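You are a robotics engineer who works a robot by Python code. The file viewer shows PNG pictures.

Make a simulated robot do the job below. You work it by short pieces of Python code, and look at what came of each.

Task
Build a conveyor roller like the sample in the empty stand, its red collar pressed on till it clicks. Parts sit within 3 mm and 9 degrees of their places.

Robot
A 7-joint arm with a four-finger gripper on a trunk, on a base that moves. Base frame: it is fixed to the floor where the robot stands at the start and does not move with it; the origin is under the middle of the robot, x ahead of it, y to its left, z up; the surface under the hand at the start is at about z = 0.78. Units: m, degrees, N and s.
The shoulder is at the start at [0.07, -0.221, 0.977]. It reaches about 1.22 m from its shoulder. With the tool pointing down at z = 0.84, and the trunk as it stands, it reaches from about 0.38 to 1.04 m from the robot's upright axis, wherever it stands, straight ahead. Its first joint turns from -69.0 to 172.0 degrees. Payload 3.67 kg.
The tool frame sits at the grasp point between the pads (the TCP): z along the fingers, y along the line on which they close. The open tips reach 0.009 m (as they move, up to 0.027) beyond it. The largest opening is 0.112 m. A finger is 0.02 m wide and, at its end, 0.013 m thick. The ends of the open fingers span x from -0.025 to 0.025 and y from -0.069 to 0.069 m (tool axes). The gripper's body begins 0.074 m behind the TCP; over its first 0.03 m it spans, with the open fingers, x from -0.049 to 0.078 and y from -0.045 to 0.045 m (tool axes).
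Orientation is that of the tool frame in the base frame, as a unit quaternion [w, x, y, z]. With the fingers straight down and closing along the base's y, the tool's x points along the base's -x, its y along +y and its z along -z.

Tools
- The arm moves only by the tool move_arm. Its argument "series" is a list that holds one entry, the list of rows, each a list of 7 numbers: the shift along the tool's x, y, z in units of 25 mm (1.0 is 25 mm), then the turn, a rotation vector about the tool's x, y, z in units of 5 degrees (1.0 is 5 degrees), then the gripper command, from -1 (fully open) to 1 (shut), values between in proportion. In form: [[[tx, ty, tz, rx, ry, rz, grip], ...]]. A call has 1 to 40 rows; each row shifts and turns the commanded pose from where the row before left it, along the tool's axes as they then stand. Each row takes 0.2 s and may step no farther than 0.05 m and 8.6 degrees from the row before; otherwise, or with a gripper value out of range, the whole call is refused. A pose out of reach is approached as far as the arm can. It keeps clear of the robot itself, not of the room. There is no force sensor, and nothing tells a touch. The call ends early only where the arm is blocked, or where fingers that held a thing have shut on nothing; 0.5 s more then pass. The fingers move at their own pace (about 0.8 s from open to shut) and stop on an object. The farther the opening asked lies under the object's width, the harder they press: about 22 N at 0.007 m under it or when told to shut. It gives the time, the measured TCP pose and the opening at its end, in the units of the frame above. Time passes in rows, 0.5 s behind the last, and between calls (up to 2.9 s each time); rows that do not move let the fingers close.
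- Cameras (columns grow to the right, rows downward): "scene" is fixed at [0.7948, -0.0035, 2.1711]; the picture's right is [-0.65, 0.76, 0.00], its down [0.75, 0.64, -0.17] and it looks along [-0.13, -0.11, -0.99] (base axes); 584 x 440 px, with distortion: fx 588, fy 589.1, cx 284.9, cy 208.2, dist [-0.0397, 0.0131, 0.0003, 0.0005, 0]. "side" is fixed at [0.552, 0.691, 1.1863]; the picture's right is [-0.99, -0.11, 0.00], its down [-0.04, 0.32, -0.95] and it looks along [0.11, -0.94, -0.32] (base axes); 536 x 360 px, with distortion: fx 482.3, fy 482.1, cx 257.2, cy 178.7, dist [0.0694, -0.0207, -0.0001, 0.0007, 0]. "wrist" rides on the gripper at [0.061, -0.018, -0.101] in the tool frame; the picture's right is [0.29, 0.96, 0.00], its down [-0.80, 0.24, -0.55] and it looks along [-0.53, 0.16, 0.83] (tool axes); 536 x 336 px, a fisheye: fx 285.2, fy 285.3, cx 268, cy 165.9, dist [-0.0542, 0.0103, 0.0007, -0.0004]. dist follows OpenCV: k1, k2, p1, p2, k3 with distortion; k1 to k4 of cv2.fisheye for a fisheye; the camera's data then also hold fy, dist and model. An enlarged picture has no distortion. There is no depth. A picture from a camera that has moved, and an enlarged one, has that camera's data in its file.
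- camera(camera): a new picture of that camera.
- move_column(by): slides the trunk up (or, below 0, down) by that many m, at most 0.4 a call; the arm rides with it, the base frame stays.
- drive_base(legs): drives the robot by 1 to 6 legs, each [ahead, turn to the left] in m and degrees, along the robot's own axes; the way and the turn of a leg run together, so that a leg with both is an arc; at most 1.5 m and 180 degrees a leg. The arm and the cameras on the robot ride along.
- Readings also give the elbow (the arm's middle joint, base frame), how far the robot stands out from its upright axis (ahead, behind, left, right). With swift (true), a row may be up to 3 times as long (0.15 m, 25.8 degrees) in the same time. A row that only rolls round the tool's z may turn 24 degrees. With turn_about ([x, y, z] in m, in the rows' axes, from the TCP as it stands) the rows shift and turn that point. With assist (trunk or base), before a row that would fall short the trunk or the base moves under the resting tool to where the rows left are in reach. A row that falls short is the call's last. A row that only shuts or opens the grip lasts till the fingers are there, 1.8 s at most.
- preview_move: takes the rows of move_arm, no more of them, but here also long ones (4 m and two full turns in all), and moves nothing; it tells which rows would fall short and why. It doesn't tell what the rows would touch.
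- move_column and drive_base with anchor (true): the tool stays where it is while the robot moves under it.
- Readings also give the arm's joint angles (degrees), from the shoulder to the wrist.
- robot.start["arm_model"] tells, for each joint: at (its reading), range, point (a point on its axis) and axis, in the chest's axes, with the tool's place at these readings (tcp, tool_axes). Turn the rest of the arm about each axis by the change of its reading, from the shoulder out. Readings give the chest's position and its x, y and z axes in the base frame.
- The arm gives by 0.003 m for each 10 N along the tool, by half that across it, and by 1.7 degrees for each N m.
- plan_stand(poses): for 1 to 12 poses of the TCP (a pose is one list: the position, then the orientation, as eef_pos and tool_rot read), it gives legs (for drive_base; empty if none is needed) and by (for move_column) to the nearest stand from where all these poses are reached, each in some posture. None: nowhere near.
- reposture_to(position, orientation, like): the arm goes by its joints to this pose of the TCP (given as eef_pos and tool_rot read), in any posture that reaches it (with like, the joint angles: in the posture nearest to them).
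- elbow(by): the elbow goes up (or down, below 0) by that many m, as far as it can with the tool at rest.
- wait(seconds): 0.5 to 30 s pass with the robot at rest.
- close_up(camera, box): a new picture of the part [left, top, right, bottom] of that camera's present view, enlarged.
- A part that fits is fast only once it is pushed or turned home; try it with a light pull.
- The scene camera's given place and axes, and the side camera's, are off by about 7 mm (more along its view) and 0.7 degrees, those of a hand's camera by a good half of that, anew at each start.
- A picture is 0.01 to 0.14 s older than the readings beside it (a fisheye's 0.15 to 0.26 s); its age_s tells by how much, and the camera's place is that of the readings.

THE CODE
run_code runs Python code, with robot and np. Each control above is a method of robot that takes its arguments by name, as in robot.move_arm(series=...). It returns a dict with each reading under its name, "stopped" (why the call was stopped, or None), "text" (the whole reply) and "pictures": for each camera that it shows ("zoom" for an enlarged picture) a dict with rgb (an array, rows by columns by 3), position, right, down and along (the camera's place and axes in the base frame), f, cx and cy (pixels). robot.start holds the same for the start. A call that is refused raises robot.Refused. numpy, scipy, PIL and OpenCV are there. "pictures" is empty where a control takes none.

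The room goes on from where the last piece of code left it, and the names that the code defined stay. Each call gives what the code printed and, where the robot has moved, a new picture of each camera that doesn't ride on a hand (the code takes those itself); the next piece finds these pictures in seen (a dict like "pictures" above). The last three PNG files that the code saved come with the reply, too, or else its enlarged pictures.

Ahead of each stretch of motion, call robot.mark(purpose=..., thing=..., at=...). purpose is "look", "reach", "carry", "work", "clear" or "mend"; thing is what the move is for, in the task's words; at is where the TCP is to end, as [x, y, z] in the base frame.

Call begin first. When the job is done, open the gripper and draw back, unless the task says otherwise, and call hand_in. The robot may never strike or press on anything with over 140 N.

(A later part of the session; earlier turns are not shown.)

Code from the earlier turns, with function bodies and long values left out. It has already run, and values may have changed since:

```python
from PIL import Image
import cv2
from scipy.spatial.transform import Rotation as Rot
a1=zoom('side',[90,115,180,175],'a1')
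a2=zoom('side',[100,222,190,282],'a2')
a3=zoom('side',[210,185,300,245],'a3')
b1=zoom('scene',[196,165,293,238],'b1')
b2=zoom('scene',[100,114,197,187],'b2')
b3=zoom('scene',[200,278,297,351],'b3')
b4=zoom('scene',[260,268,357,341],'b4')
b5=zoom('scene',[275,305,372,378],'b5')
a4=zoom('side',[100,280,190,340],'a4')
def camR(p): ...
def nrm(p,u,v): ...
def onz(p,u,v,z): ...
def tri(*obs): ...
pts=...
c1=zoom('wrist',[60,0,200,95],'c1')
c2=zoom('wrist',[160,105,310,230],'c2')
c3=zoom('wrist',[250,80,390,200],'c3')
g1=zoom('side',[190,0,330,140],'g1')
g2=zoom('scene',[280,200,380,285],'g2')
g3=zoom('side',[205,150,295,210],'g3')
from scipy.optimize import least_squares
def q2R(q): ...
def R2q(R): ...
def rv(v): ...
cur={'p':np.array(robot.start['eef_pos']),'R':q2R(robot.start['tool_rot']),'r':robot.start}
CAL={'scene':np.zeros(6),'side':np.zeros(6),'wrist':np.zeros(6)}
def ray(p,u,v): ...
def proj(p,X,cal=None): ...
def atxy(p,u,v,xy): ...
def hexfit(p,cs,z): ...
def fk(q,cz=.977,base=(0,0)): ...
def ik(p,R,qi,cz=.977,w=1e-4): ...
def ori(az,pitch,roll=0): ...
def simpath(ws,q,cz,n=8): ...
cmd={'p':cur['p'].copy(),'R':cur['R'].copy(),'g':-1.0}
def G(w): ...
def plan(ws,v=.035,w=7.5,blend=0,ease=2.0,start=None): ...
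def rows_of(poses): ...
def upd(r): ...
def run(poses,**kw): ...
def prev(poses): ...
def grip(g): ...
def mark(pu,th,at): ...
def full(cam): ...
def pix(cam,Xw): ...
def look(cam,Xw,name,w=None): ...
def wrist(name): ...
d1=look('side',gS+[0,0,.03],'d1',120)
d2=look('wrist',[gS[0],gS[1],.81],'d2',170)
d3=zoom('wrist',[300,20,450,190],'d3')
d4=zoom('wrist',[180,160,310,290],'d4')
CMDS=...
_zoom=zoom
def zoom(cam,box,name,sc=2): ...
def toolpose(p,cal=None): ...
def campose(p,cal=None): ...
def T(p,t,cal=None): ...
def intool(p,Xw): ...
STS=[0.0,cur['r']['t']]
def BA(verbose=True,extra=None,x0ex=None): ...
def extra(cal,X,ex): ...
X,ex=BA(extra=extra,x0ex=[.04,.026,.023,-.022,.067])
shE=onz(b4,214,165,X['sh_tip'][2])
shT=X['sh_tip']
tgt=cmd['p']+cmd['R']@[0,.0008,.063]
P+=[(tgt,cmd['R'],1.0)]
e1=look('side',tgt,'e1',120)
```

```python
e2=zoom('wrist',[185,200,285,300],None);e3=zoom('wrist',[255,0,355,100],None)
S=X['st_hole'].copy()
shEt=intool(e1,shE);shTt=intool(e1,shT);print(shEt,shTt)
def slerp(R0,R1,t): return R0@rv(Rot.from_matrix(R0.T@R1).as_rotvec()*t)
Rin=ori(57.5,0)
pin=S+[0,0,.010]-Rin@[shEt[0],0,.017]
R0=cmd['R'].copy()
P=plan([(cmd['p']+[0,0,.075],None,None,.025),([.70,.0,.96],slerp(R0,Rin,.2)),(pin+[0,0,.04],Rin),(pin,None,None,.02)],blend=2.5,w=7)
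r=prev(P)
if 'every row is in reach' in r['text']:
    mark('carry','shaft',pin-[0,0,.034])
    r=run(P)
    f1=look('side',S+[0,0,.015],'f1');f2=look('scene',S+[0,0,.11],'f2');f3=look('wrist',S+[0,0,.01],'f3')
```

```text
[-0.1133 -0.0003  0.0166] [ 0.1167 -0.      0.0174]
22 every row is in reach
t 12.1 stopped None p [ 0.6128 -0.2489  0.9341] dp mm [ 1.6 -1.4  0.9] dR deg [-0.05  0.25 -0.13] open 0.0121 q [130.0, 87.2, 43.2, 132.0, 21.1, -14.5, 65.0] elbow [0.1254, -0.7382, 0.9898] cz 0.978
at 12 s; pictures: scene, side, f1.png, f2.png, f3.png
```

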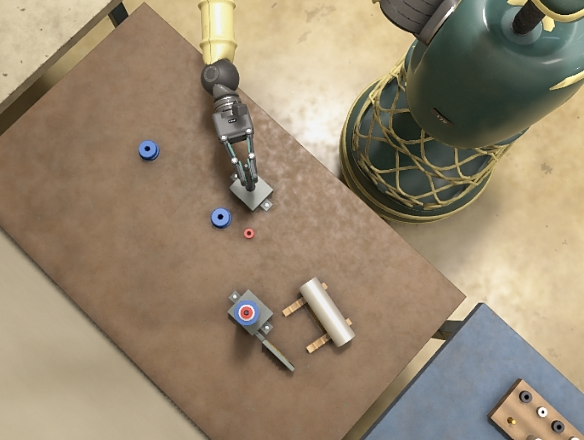

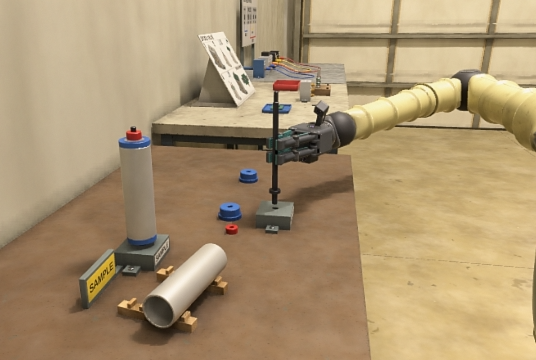

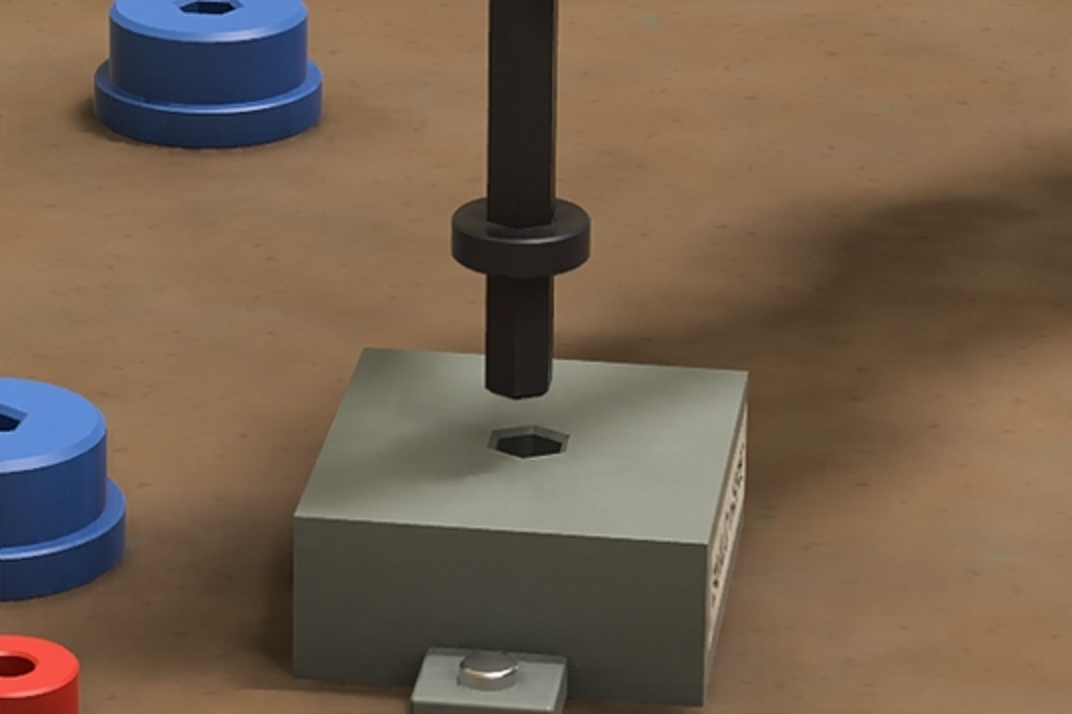

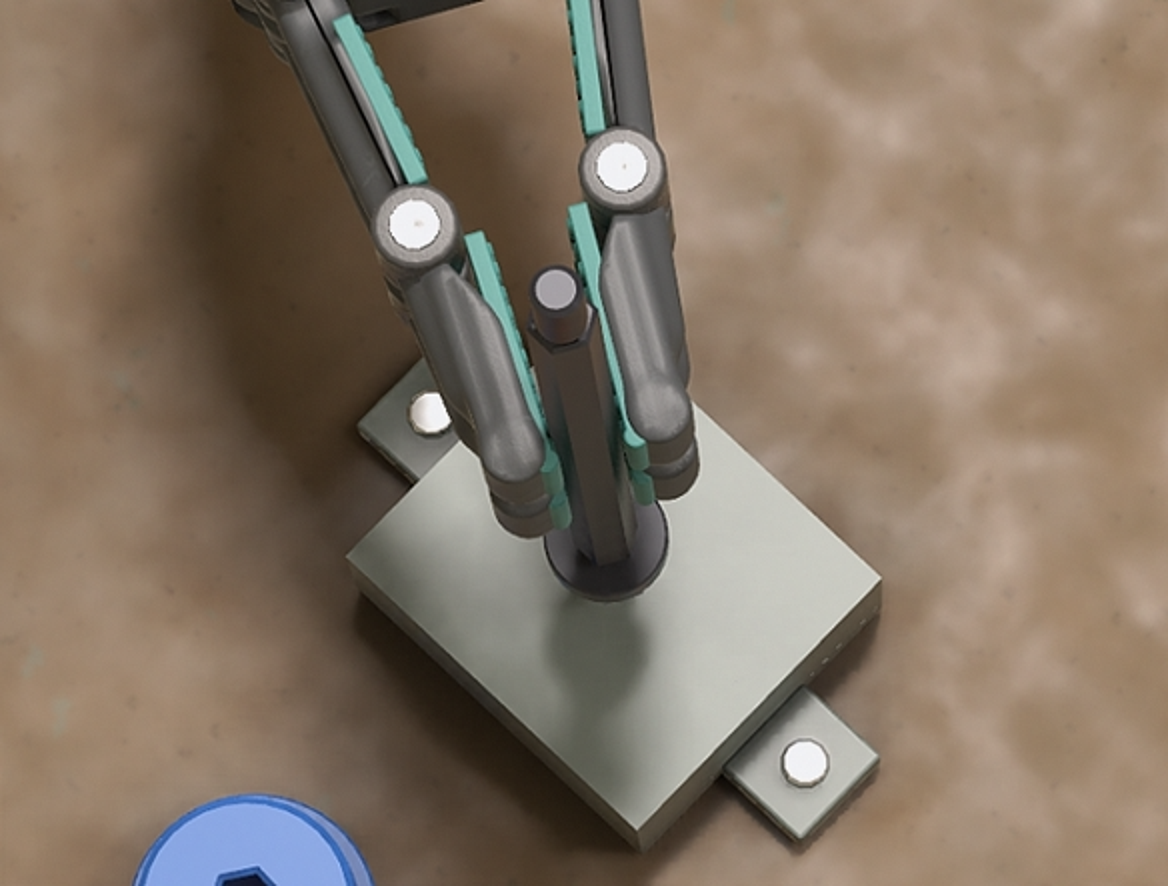

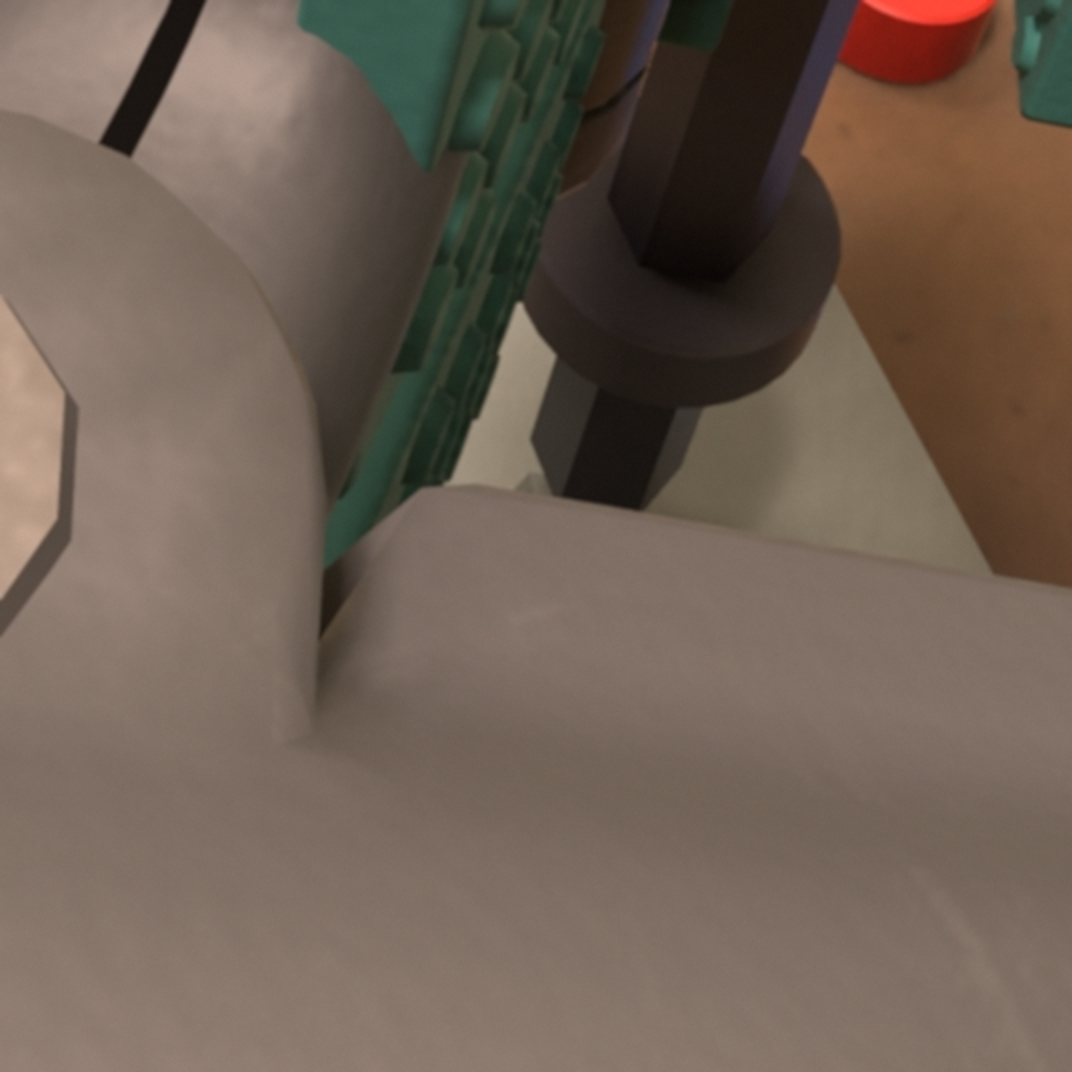

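```python
from scipy.ndimage import map_coordinates, gaussian_filter
def basis(n):
    n=np.array(n,float);n/=np.linalg.norm(n);a=np.array([1.,0,0]) if abs(n[0])<.9 else np.array([0,1.,0]);e1=a-n*(a@n);e1/=np.linalg.norm(e1);return e1,np.cross(n,e1),n
def circ(c,r,n=(0,0,1),a=None):
    e1,e2,n=basis(n);a=np.radians(np.arange(0,361,5) if a is None else np.array(a));return np.array(c)+r*(np.outer(np.cos(a),e1)+np.outer(np.sin(a),e2))
def hexa(c,r,az,n=(0,0,1)): return circ(c,r,n,az+np.arange(7)*60)
def overlay(p,curves,name,crop=None,k=2,gamma=1):
    im=Image.fromarray((255*(p['rgb']/255.)**gamma).astype(np.uint8));sc=p['sc'];m=k if crop else 1
    im=np.array(im.resize((im.width*sc*m,im.height*sc*m),Image.BICUBIC))
    for i,C in enumerate(curves):
        uv=(proj(p,C)+.5)*m-.5;cv2.polylines(im,[np.round(uv*16).astype(np.int32)],False,[(0,255,0),(255,255,0),(0,255,255),(255,0,255)][i%4],1,cv2.LINE_AA,4)
    if crop: im=im[max(0,crop[1]*m):crop[3]*m,max(0,crop[0]*m):crop[2]*m]
    if name: Image.fromarray(im).save(name+'.png')
    return im
def edgefit(model,x0,views,rng=(8,5,3),prior=None,thr=2.0):
    "model(x,p) gives a list of 3D curves; fits x to the picture edges"
    x=np.array(x0,float)
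    for R_ in rng:
        obs=[]
        for p in views:
            if 'sm' not in p: p['sm']=gaussian_filter(p['rgb'].astype(float),(.6,.6,0))
            U=[proj(p,C) for C in model(x,p)];N=np.vstack([np.gradient(u,axis=0)[:,::-1]*[1,-1] for u in U]);U=np.vstack(U);N/=np.linalg.norm(N,axis=1)[:,None]
            s=np.arange(-R_-1,R_+1.01,.25);Q=(U[:,None]+N[:,None]*s[None,:,None]+.5)/p['sc']-.5
            I=np.stack([map_coordinates(p['sm'][...,c],[Q[...,1],Q[...,0]],order=3,mode='nearest') for c in range(3)],-1)
            g=np.linalg.norm(np.gradient(I,.25,axis=1),axis=-1);j=g.argmax(1);ok=(j>2)&(j<len(s)-3)&(g.max(1)>thr)
            obs.append((p,U+N*s[j][:,None],N,ok))
        def f(x):
            r=[((np.vstack([proj(p,C) for C in model(x,p)])-Q)*N).sum(1)[ok] for p,Q,N,ok in obs]
            if prior: r.append(prior(x))
            return np.concatenate(r)
        so=least_squares(f,x,loss='cauchy',f_scale=1,x_scale=.001);x=so.x
    print('fit n',len(so.fun),'med',np.median(abs(so.fun)).round(2));return x
def azto(p,c):
    o,_=campose(p);d=o-np.array(c);return np.degrees(np.arctan2(d[1],d[0]))
ez=np.array([0,0,1.])
def mfl(x,p):
    a=azto(p,x)
    if p['cam']=='scene': return [circ(x,x[3] if 0 else .012,ez,a+np.arange(-80,81,5))]
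    return [circ(x,.012,ez,a+np.arange(-90,91,5)),circ(x+ez*.0055,.012,ez,a+np.arange(90,141,5)),circ(x+ez*.0055,.012,ez,a-np.arange(90,141,5))]
x=tri((f1,521,253),(f2,608,540));print(x)
fl=edgefit(mfl,x[0],[f1,f2]);print('flange bottom - socket',(fl-S)*1000)
f4=look('side',S+[0,0,.2],'f4')
print('hole',proj(f1,S),proj(f2,X['st_c4']),proj(f2,X['st_c2']))
print('tip',(onz(f2,556,289,fl[2]+.2045)-S)*1000)
print('pins',intool(f2,onz(f2,415,223,cur['p'][2]+.0267)),intool(f2,onz(f2,622,166,cur['p'][2]+.0267)))
cs=[circ(fl,.012),hexa(fl-ez*.024,.00635,87.5),hexa(S,.008,87.5),hexa(fl+ez*.1845,.00635,87.5)]
overlay(f1,cs,'o1',(400,170,650,480),3,.6);overlay(f2,cs,'o2',(470,230,720,630),2,.6);
```

```text
(array([ 0.6221, -0.2314,  0.8453]), [np.float64(0.21), np.float64(0.21)])
fit n 87 med 0.7
flange bottom - socket [ 1.9871  1.6302 35.5673]
hole [529.5081 441.2689] [881.5619 577.8423] [346.1681 556.2279]
tip [  2.4901   2.422  240.0673]
pins [ 0.0267  0.0173 -0.0203] [ 0.0266 -0.0206 -0.0201]
at 12 s; pictures: f4.png, o1.png, o2.png
```

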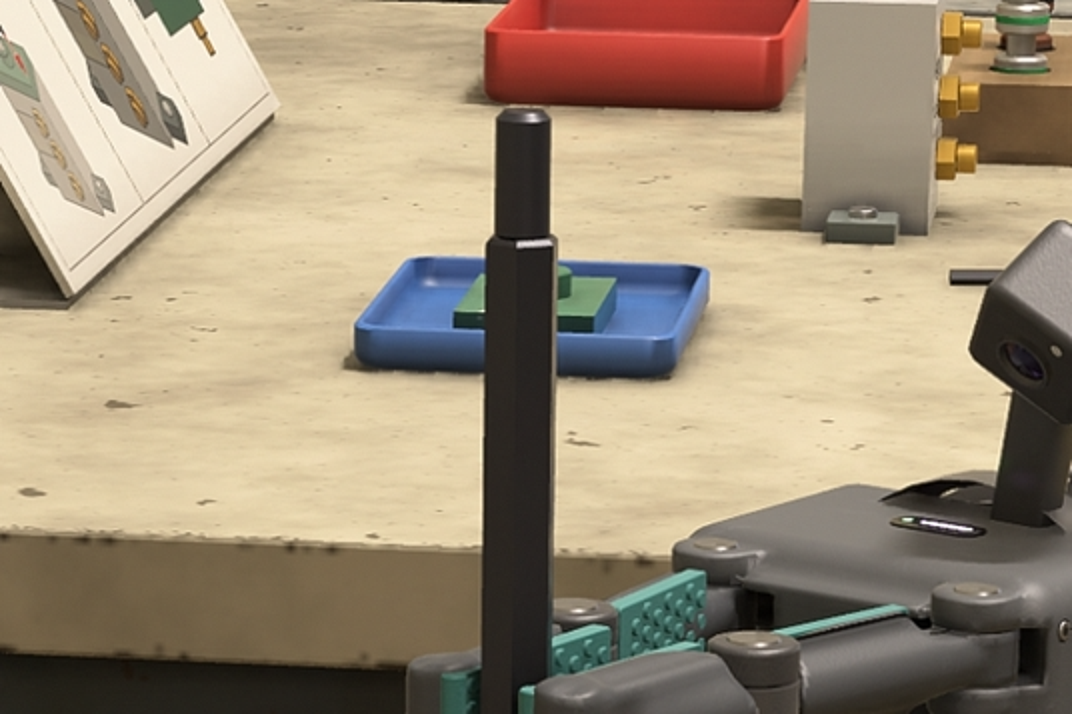

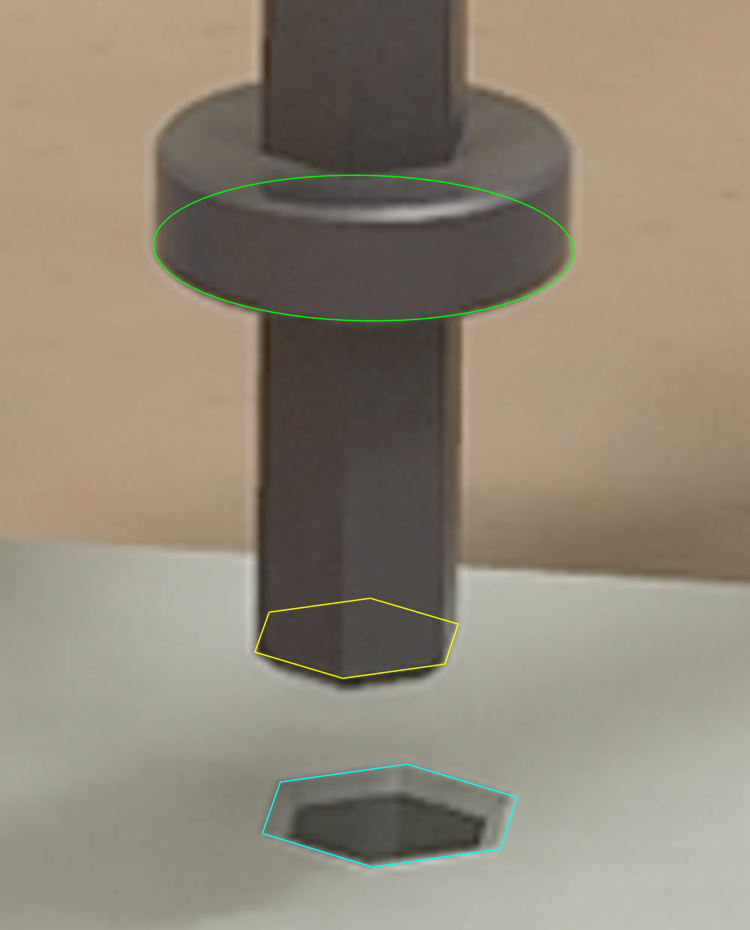

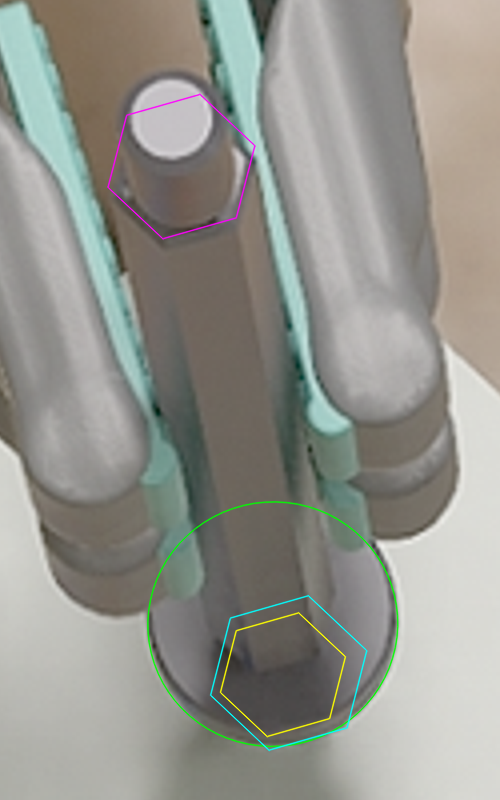

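```python
print('tip',(tri((f2,556,289),(f4,523,112))[0]-S)*1000)
p0=cmd['p']+[-.0019,-.0015,-.004];tgt=p0+[0,0,-.0295]
mark('carry','shaft',tgt)
r=run(plan([(p0,None,None,.003),(p0-[0,0,.011],None,None,.004),(tgt,None,None,.007)],ease=1))
f1=look('side',S+[0,0,.015],'f1');f2=look('scene',S+[0,0,.11],'f2');f4=look('side',S+[0,0,.19],'f4')
```

```text
tip [  2.7374   2.4748 240.1756]
t 13.6 stopped stopped in row 7: the held thing left the tool; the commanded pose is now the measured one p [ 0.6092 -0.2499  0.9089] dp mm [-0.1 -0.9  9.2] dR deg [ 0.   -0.   -0.02] open 0.0 q [126.8, 87.5, 43.0, 131.9, 26.6, -15.6, 56.8] elbow [0.1252, -0.7399, 0.986] cz 0.978
t: 13.6
eef_pos: [0.6092, -0.2499, 0.9089]
tool_rot: [-0.34, 0.62, 0.34, 0.62]
opening: 0.0
joint angles: [126.8, 87.5, 43.0, 131.9, 26.6, -15.6, 56.8]
elbow: [0.1252, -0.7399, 0.986]
joints allow a turn about the tool's z of: [160.0, -230.0]
trunk travel left (down, up): [-0.426, 0.414]
robot x, y, heading: [0.0001, 0.0009, -0.0]
stands out: [0.632, 0.28, 0.3, 0.825]
chest position: [-0.0002, -0.0008, 0.978]
chest axes: [[1.0, -0.0001, -0.0001], [0.0001, 1.0, 0.0008], [0.0001, -0.0008, 1.0]]
stopped in row 7: the held thing left the tool; the commanded pose is now the measured one
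at 14 s; pictures: scene, side, f1.png, f2.png, f4.png
```

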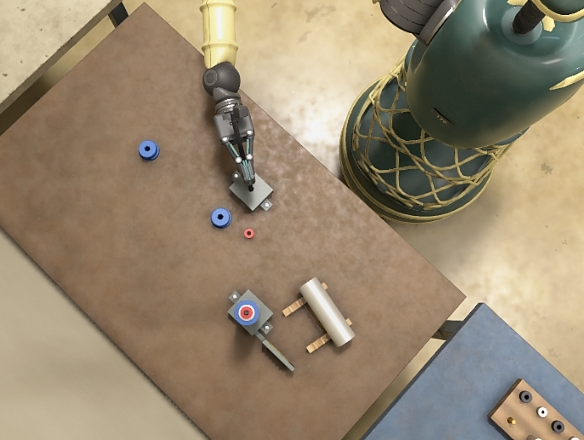

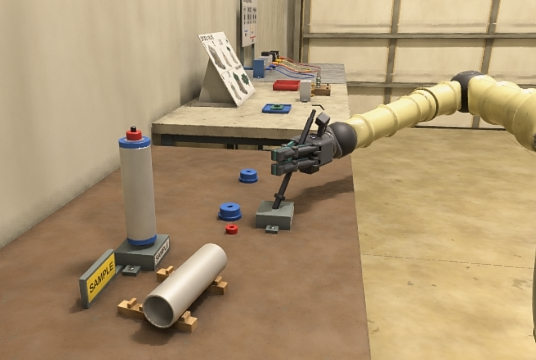

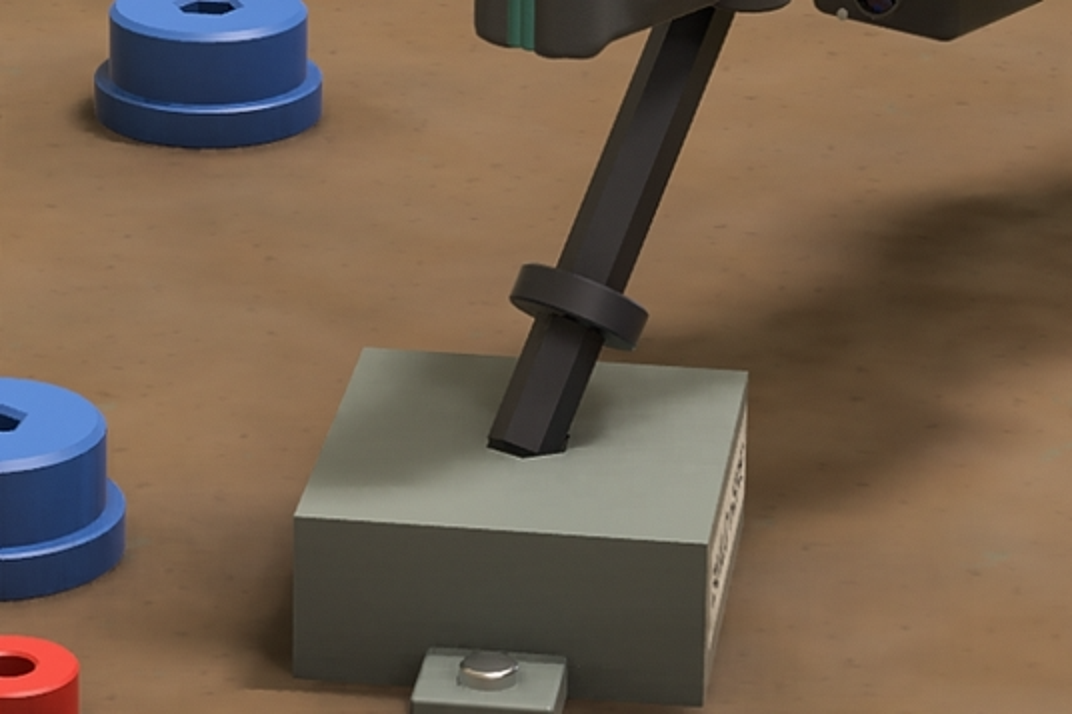

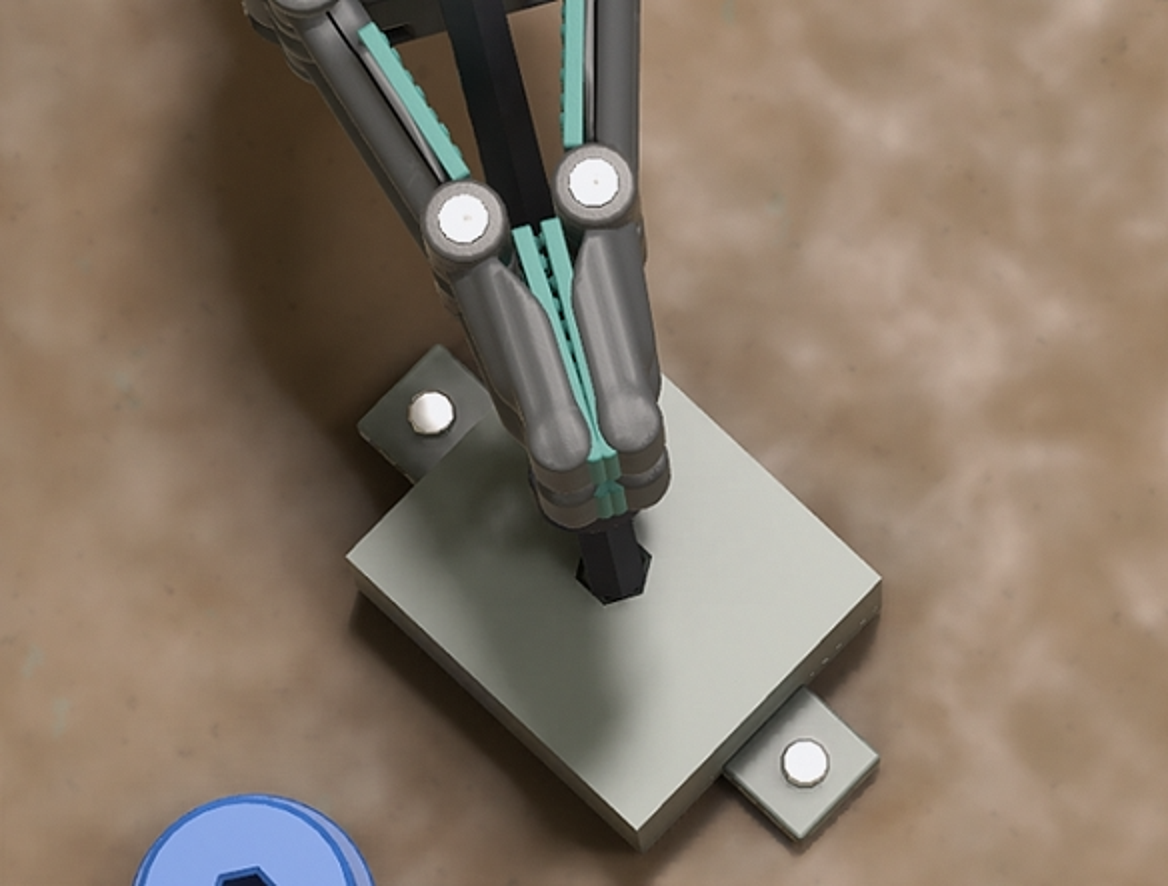

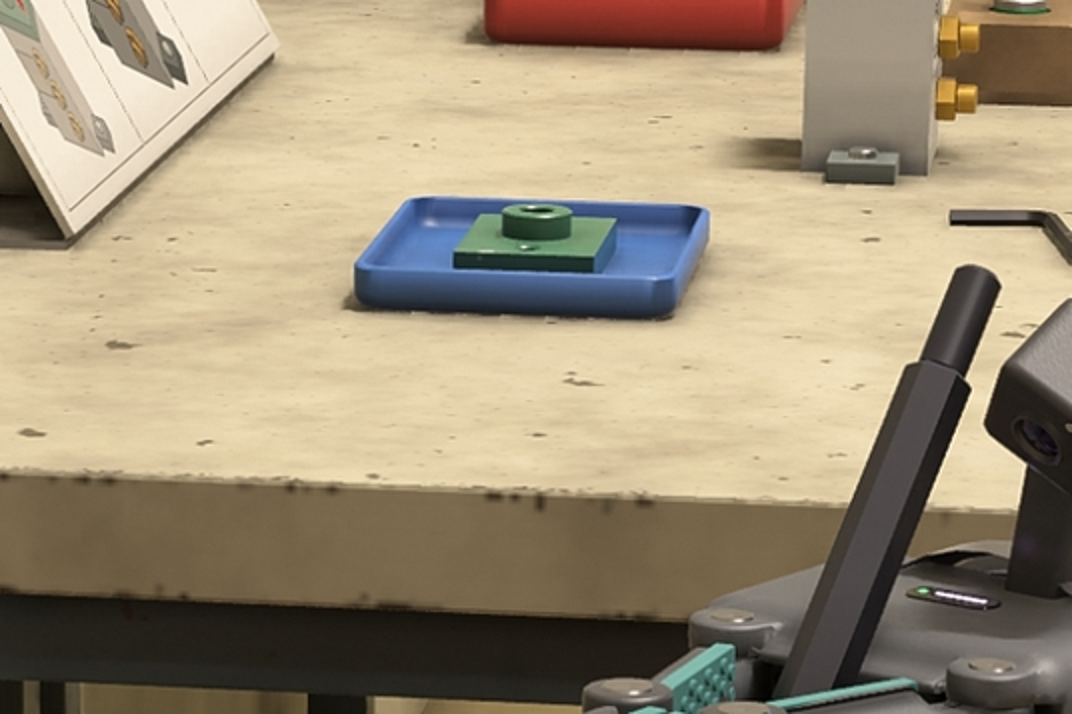

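```python
cmd.update(p=cur['p'].copy(),R=cur['R'].copy())
wrist('w1');h2=look('scene',S+[-.04,-.06,.14],'h2');h1=look('side',S+[-.03,-.04,.1],'h1',170)
```

```text
at 14 s; pictures: w1.png, h2.png, h1.png
```

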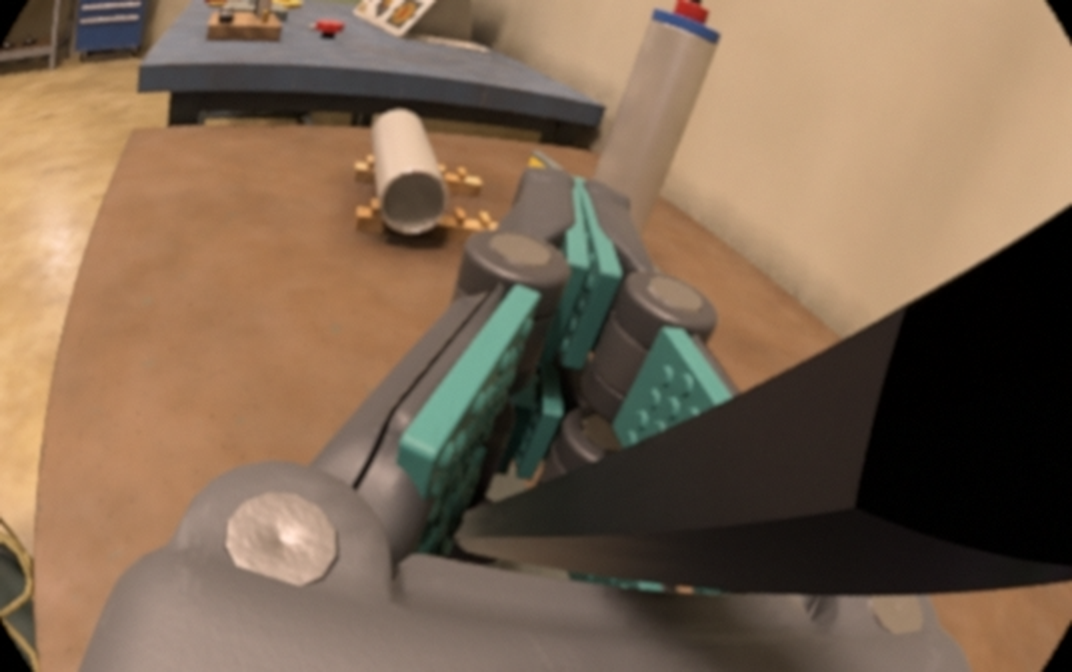

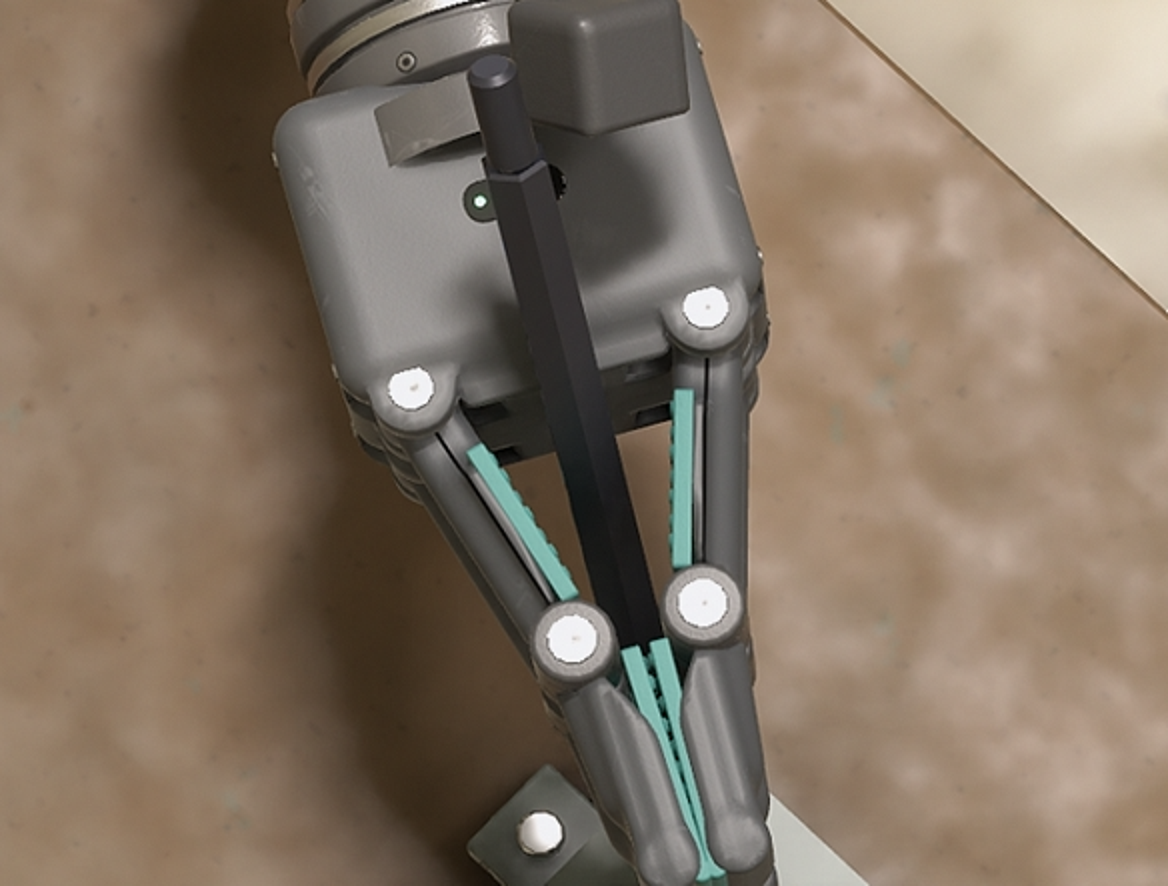

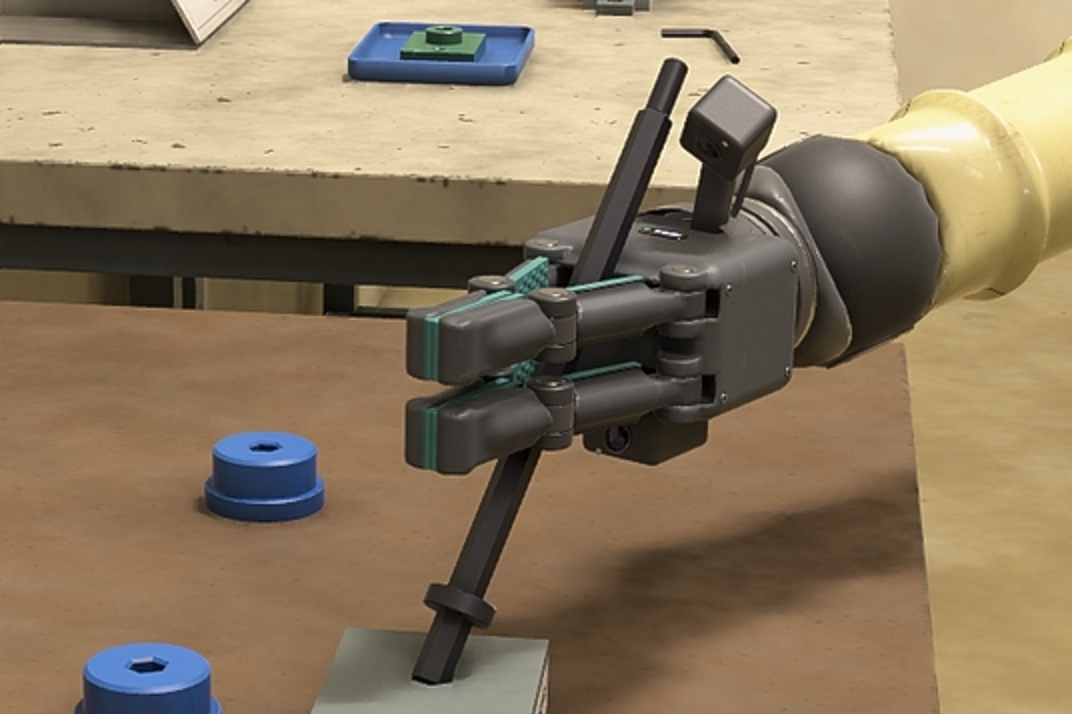

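```python
tip,e=tri((h2,491,72),(f4,977,272));print(tip,e)
flc=None
foot=onz(f1,525,446,S[2]+.001);print(foot-S,np.linalg.norm(tip-foot))
u=(tip-S)/np.linalg.norm(tip-S);print('lean',np.degrees(np.arccos(u[2])),'az',np.degrees(np.arctan2(u[1],u[0])))
pinsW=[tri((h2,706,306),(f4,999,666))[0],tri((h2,411,388),(f4,733,616))[0],tri((h2,572,637),(f4,626,688))[0]]
print([intool(h2,q) for q in pinsW],intool(h2,onz(h2,702,602,pinsW[2][2])))
print('tip',intool(h2,tip),'foot',intool(h2,S))
tt,ft=intool(h2,tip),intool(h2,S)
for xx in(-.025,0,.025,.03,.035): print(xx,ft+(tt-ft)*(xx-ft[0])/(tt[0]-ft[0]))
overlay(f1,[hexa(S,.008,87.5)],'o1',(440,330,660,480),4,.5);overlay(f2,[hexa(S,.008,87.5)],'o2',(540,480,700,630),5,.45);overlay(h2,[],'o3',(420,30,720,450),2,.5);
```

```text
[ 0.5493 -0.3402  0.9962] [np.float64(0.16), np.float64(0.16)]
[0.0004 0.0047 0.001 ] 0.22799493032215354
lean 34.58123048608639 az -123.5676537801574
[array([ 0.0253, -0.0294, -0.0767]), array([ 0.0254,  0.0267, -0.0764]), array([ 0.0252,  0.0115, -0.0231])] [ 0.0252 -0.0132 -0.0231]
tip [ 0.0873 -0.002  -0.1083] foot [-0.0991  0.0004  0.0201]
-0.025 [-0.025  -0.0005 -0.0309]
0 [-0.     -0.0009 -0.0481]
0.025 [ 0.025  -0.0012 -0.0654]
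0.03 [ 0.03   -0.0012 -0.0688]
0.035 [ 0.035  -0.0013 -0.0723]
at 14 s; pictures: o1.png, o2.png, o3.png
```

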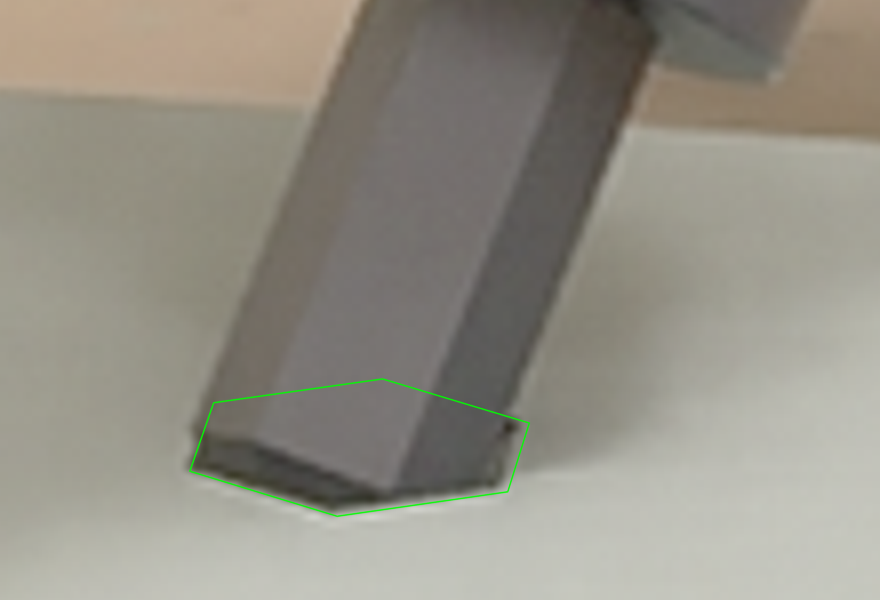

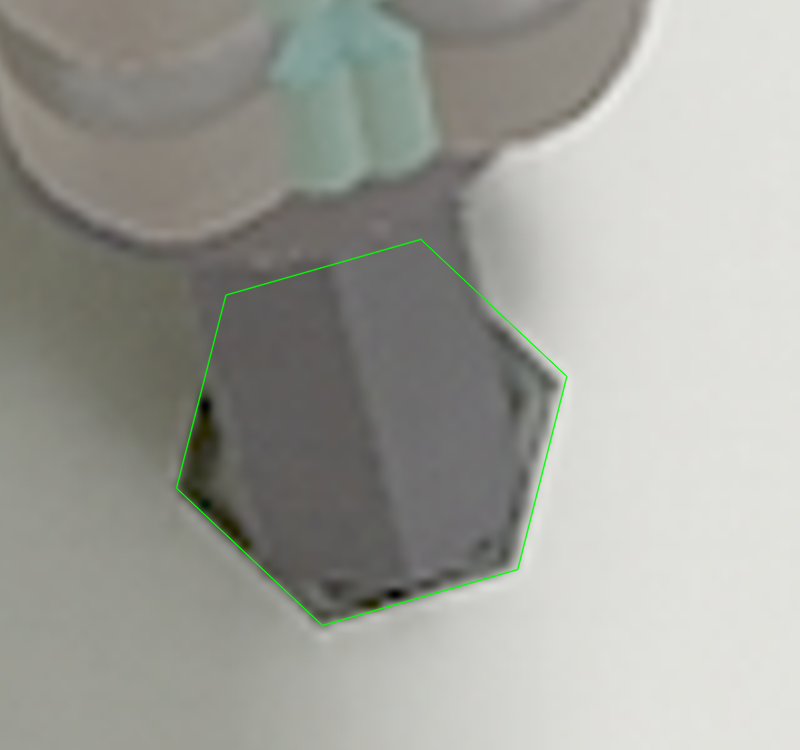

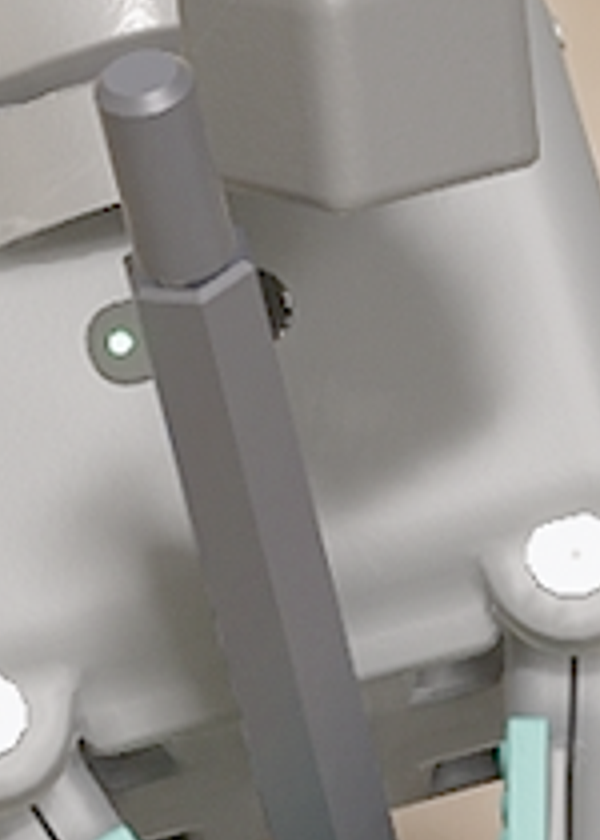

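```python
Ct=np.array([.027,0,-.074]);Cw=cmd['p']+cmd['R']@Ct;R0=cmd['R'].copy()
def rec(sl,an):
    R=R0@rv([0,-np.radians(an),0]);return Cw+u*sl-R@Ct,R
print(rec(.037,22.5))
P=[(cmd['p'],R0,G(.012)),(*rec(.002,0),G(.022))]+[(*rec(s,a),G(.024)) for s,a in[(.007,0),(.013,0),(.019,.5),(.025,2),(.030,4),(.034,7),(.036,10),(.037,13.5),(.037,17),(.037,20),(.037,22),(.037,22.5)]]
r=prev(P)
mark('mend','shaft',P[-1][0])
r=run(P)
wrist('w1');h2=look('scene',S+[-.04,-.06,.14],'h2');h1=look('side',S+[-.03,-.04,.1],'h1',170)
```

```text
(array([ 0.589 , -0.2809,  0.9131]), array([[ 0.2057,  0.8432,  0.4967],
       [ 0.3227, -0.5376,  0.779 ],
       [ 0.9239,  0.    , -0.3827]]))
14 every row is in reach
t 16.9 stopped None p [ 0.5884 -0.2818  0.9135] dp mm [-0.6 -0.9  0.4] dR deg [ 0.2  -0.02 -0.34] open 0.0243 q [127.5, 91.8, 55.7, 132.8, -57.9, -29.7, 146.6] elbow [0.0934, -0.7387, 0.97] cz 0.978
at 17 s; pictures: scene, side, w1.png, h2.png, h1.png
```

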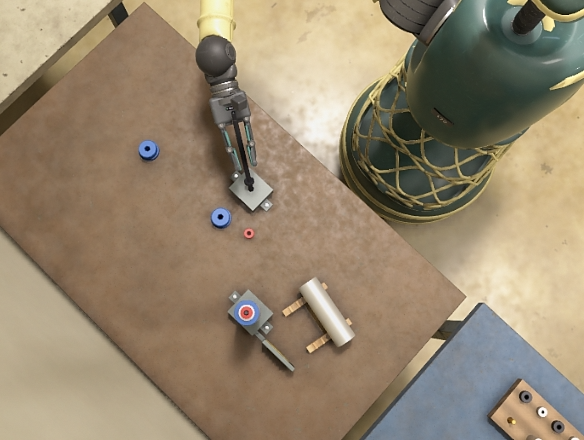

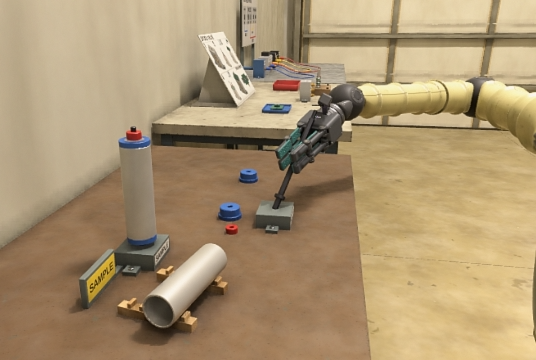

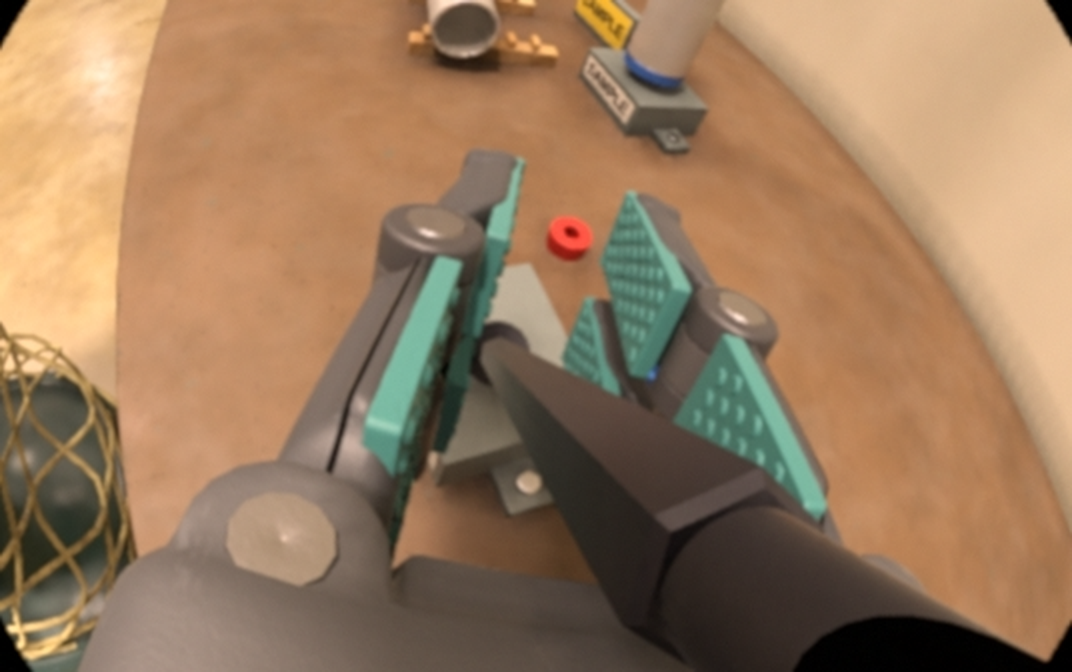

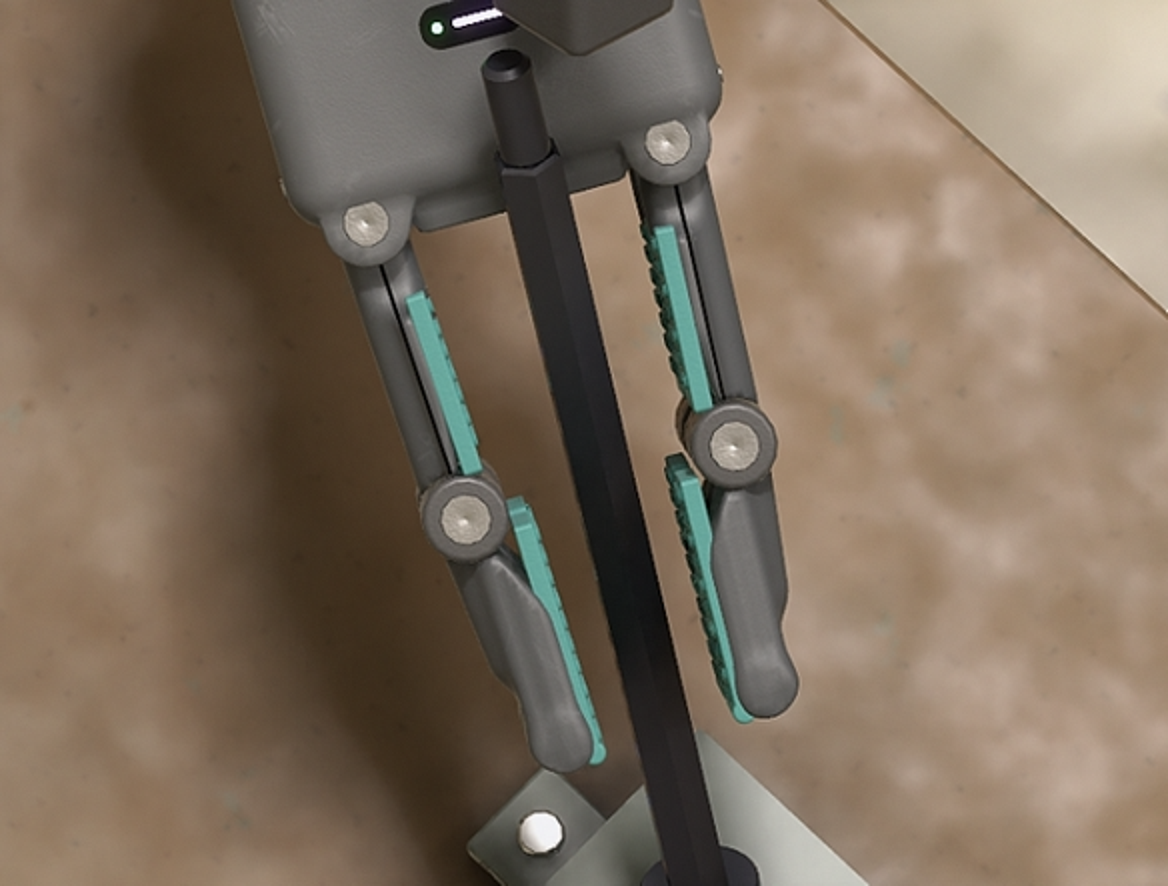

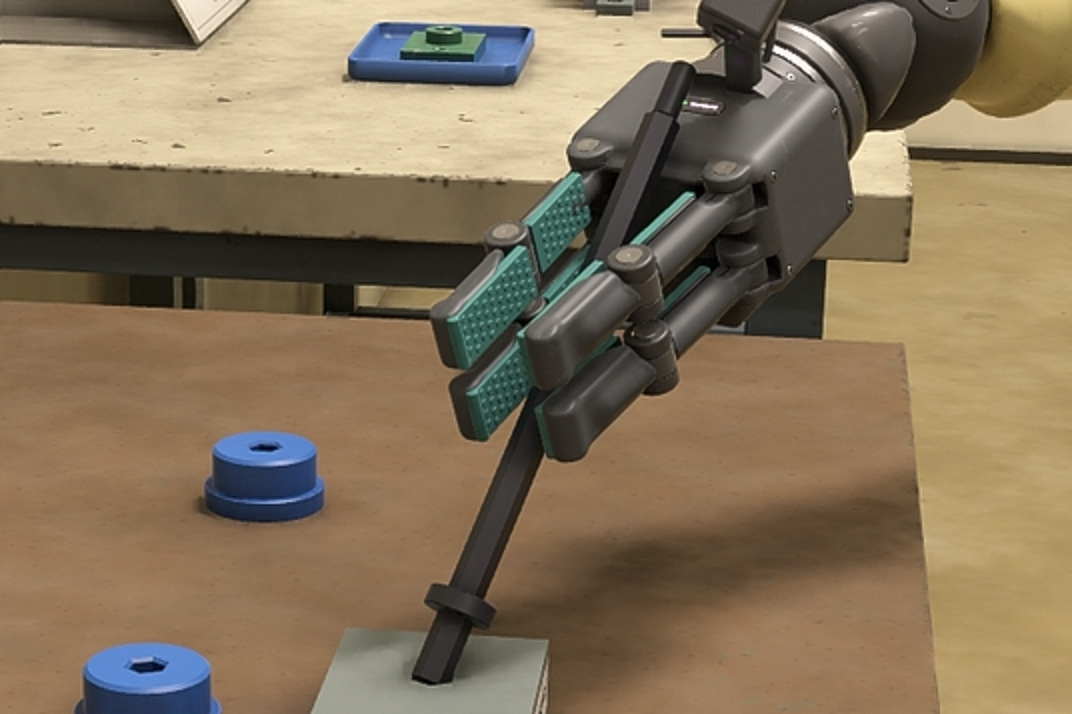

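```python
tip,e=tri((h2,505,65),(h1,683,66));print(intool(h2,tip),intool(h2,S),e)
mark('mend','shaft',cmd['p'])
r=grip(1.0)
wrist('w1');h2=look('scene',S+[-.04,-.06,.14],'h2');h1=look('side',S+[-.03,-.04,.1],'h1',170)
```

```text
[ 0.0483 -0.0039 -0.0968] [-0.0738  0.0006  0.0932] [np.float64(0.3), np.float64(0.3)]
t 17.5 stopped None p [ 0.5898 -0.2806  0.9131] dp mm [0.8 0.3 0. ] dR deg [ 0.08  0.2  -0.33] open 0.0107 q [127.6, 91.7, 55.8, 132.8, -58.3, -30.0, 147.3] elbow [0.0953, -0.7414, 0.9721] cz 0.978
at 18 s; pictures: scene, side, w1.png, h2.png, h1.png
```

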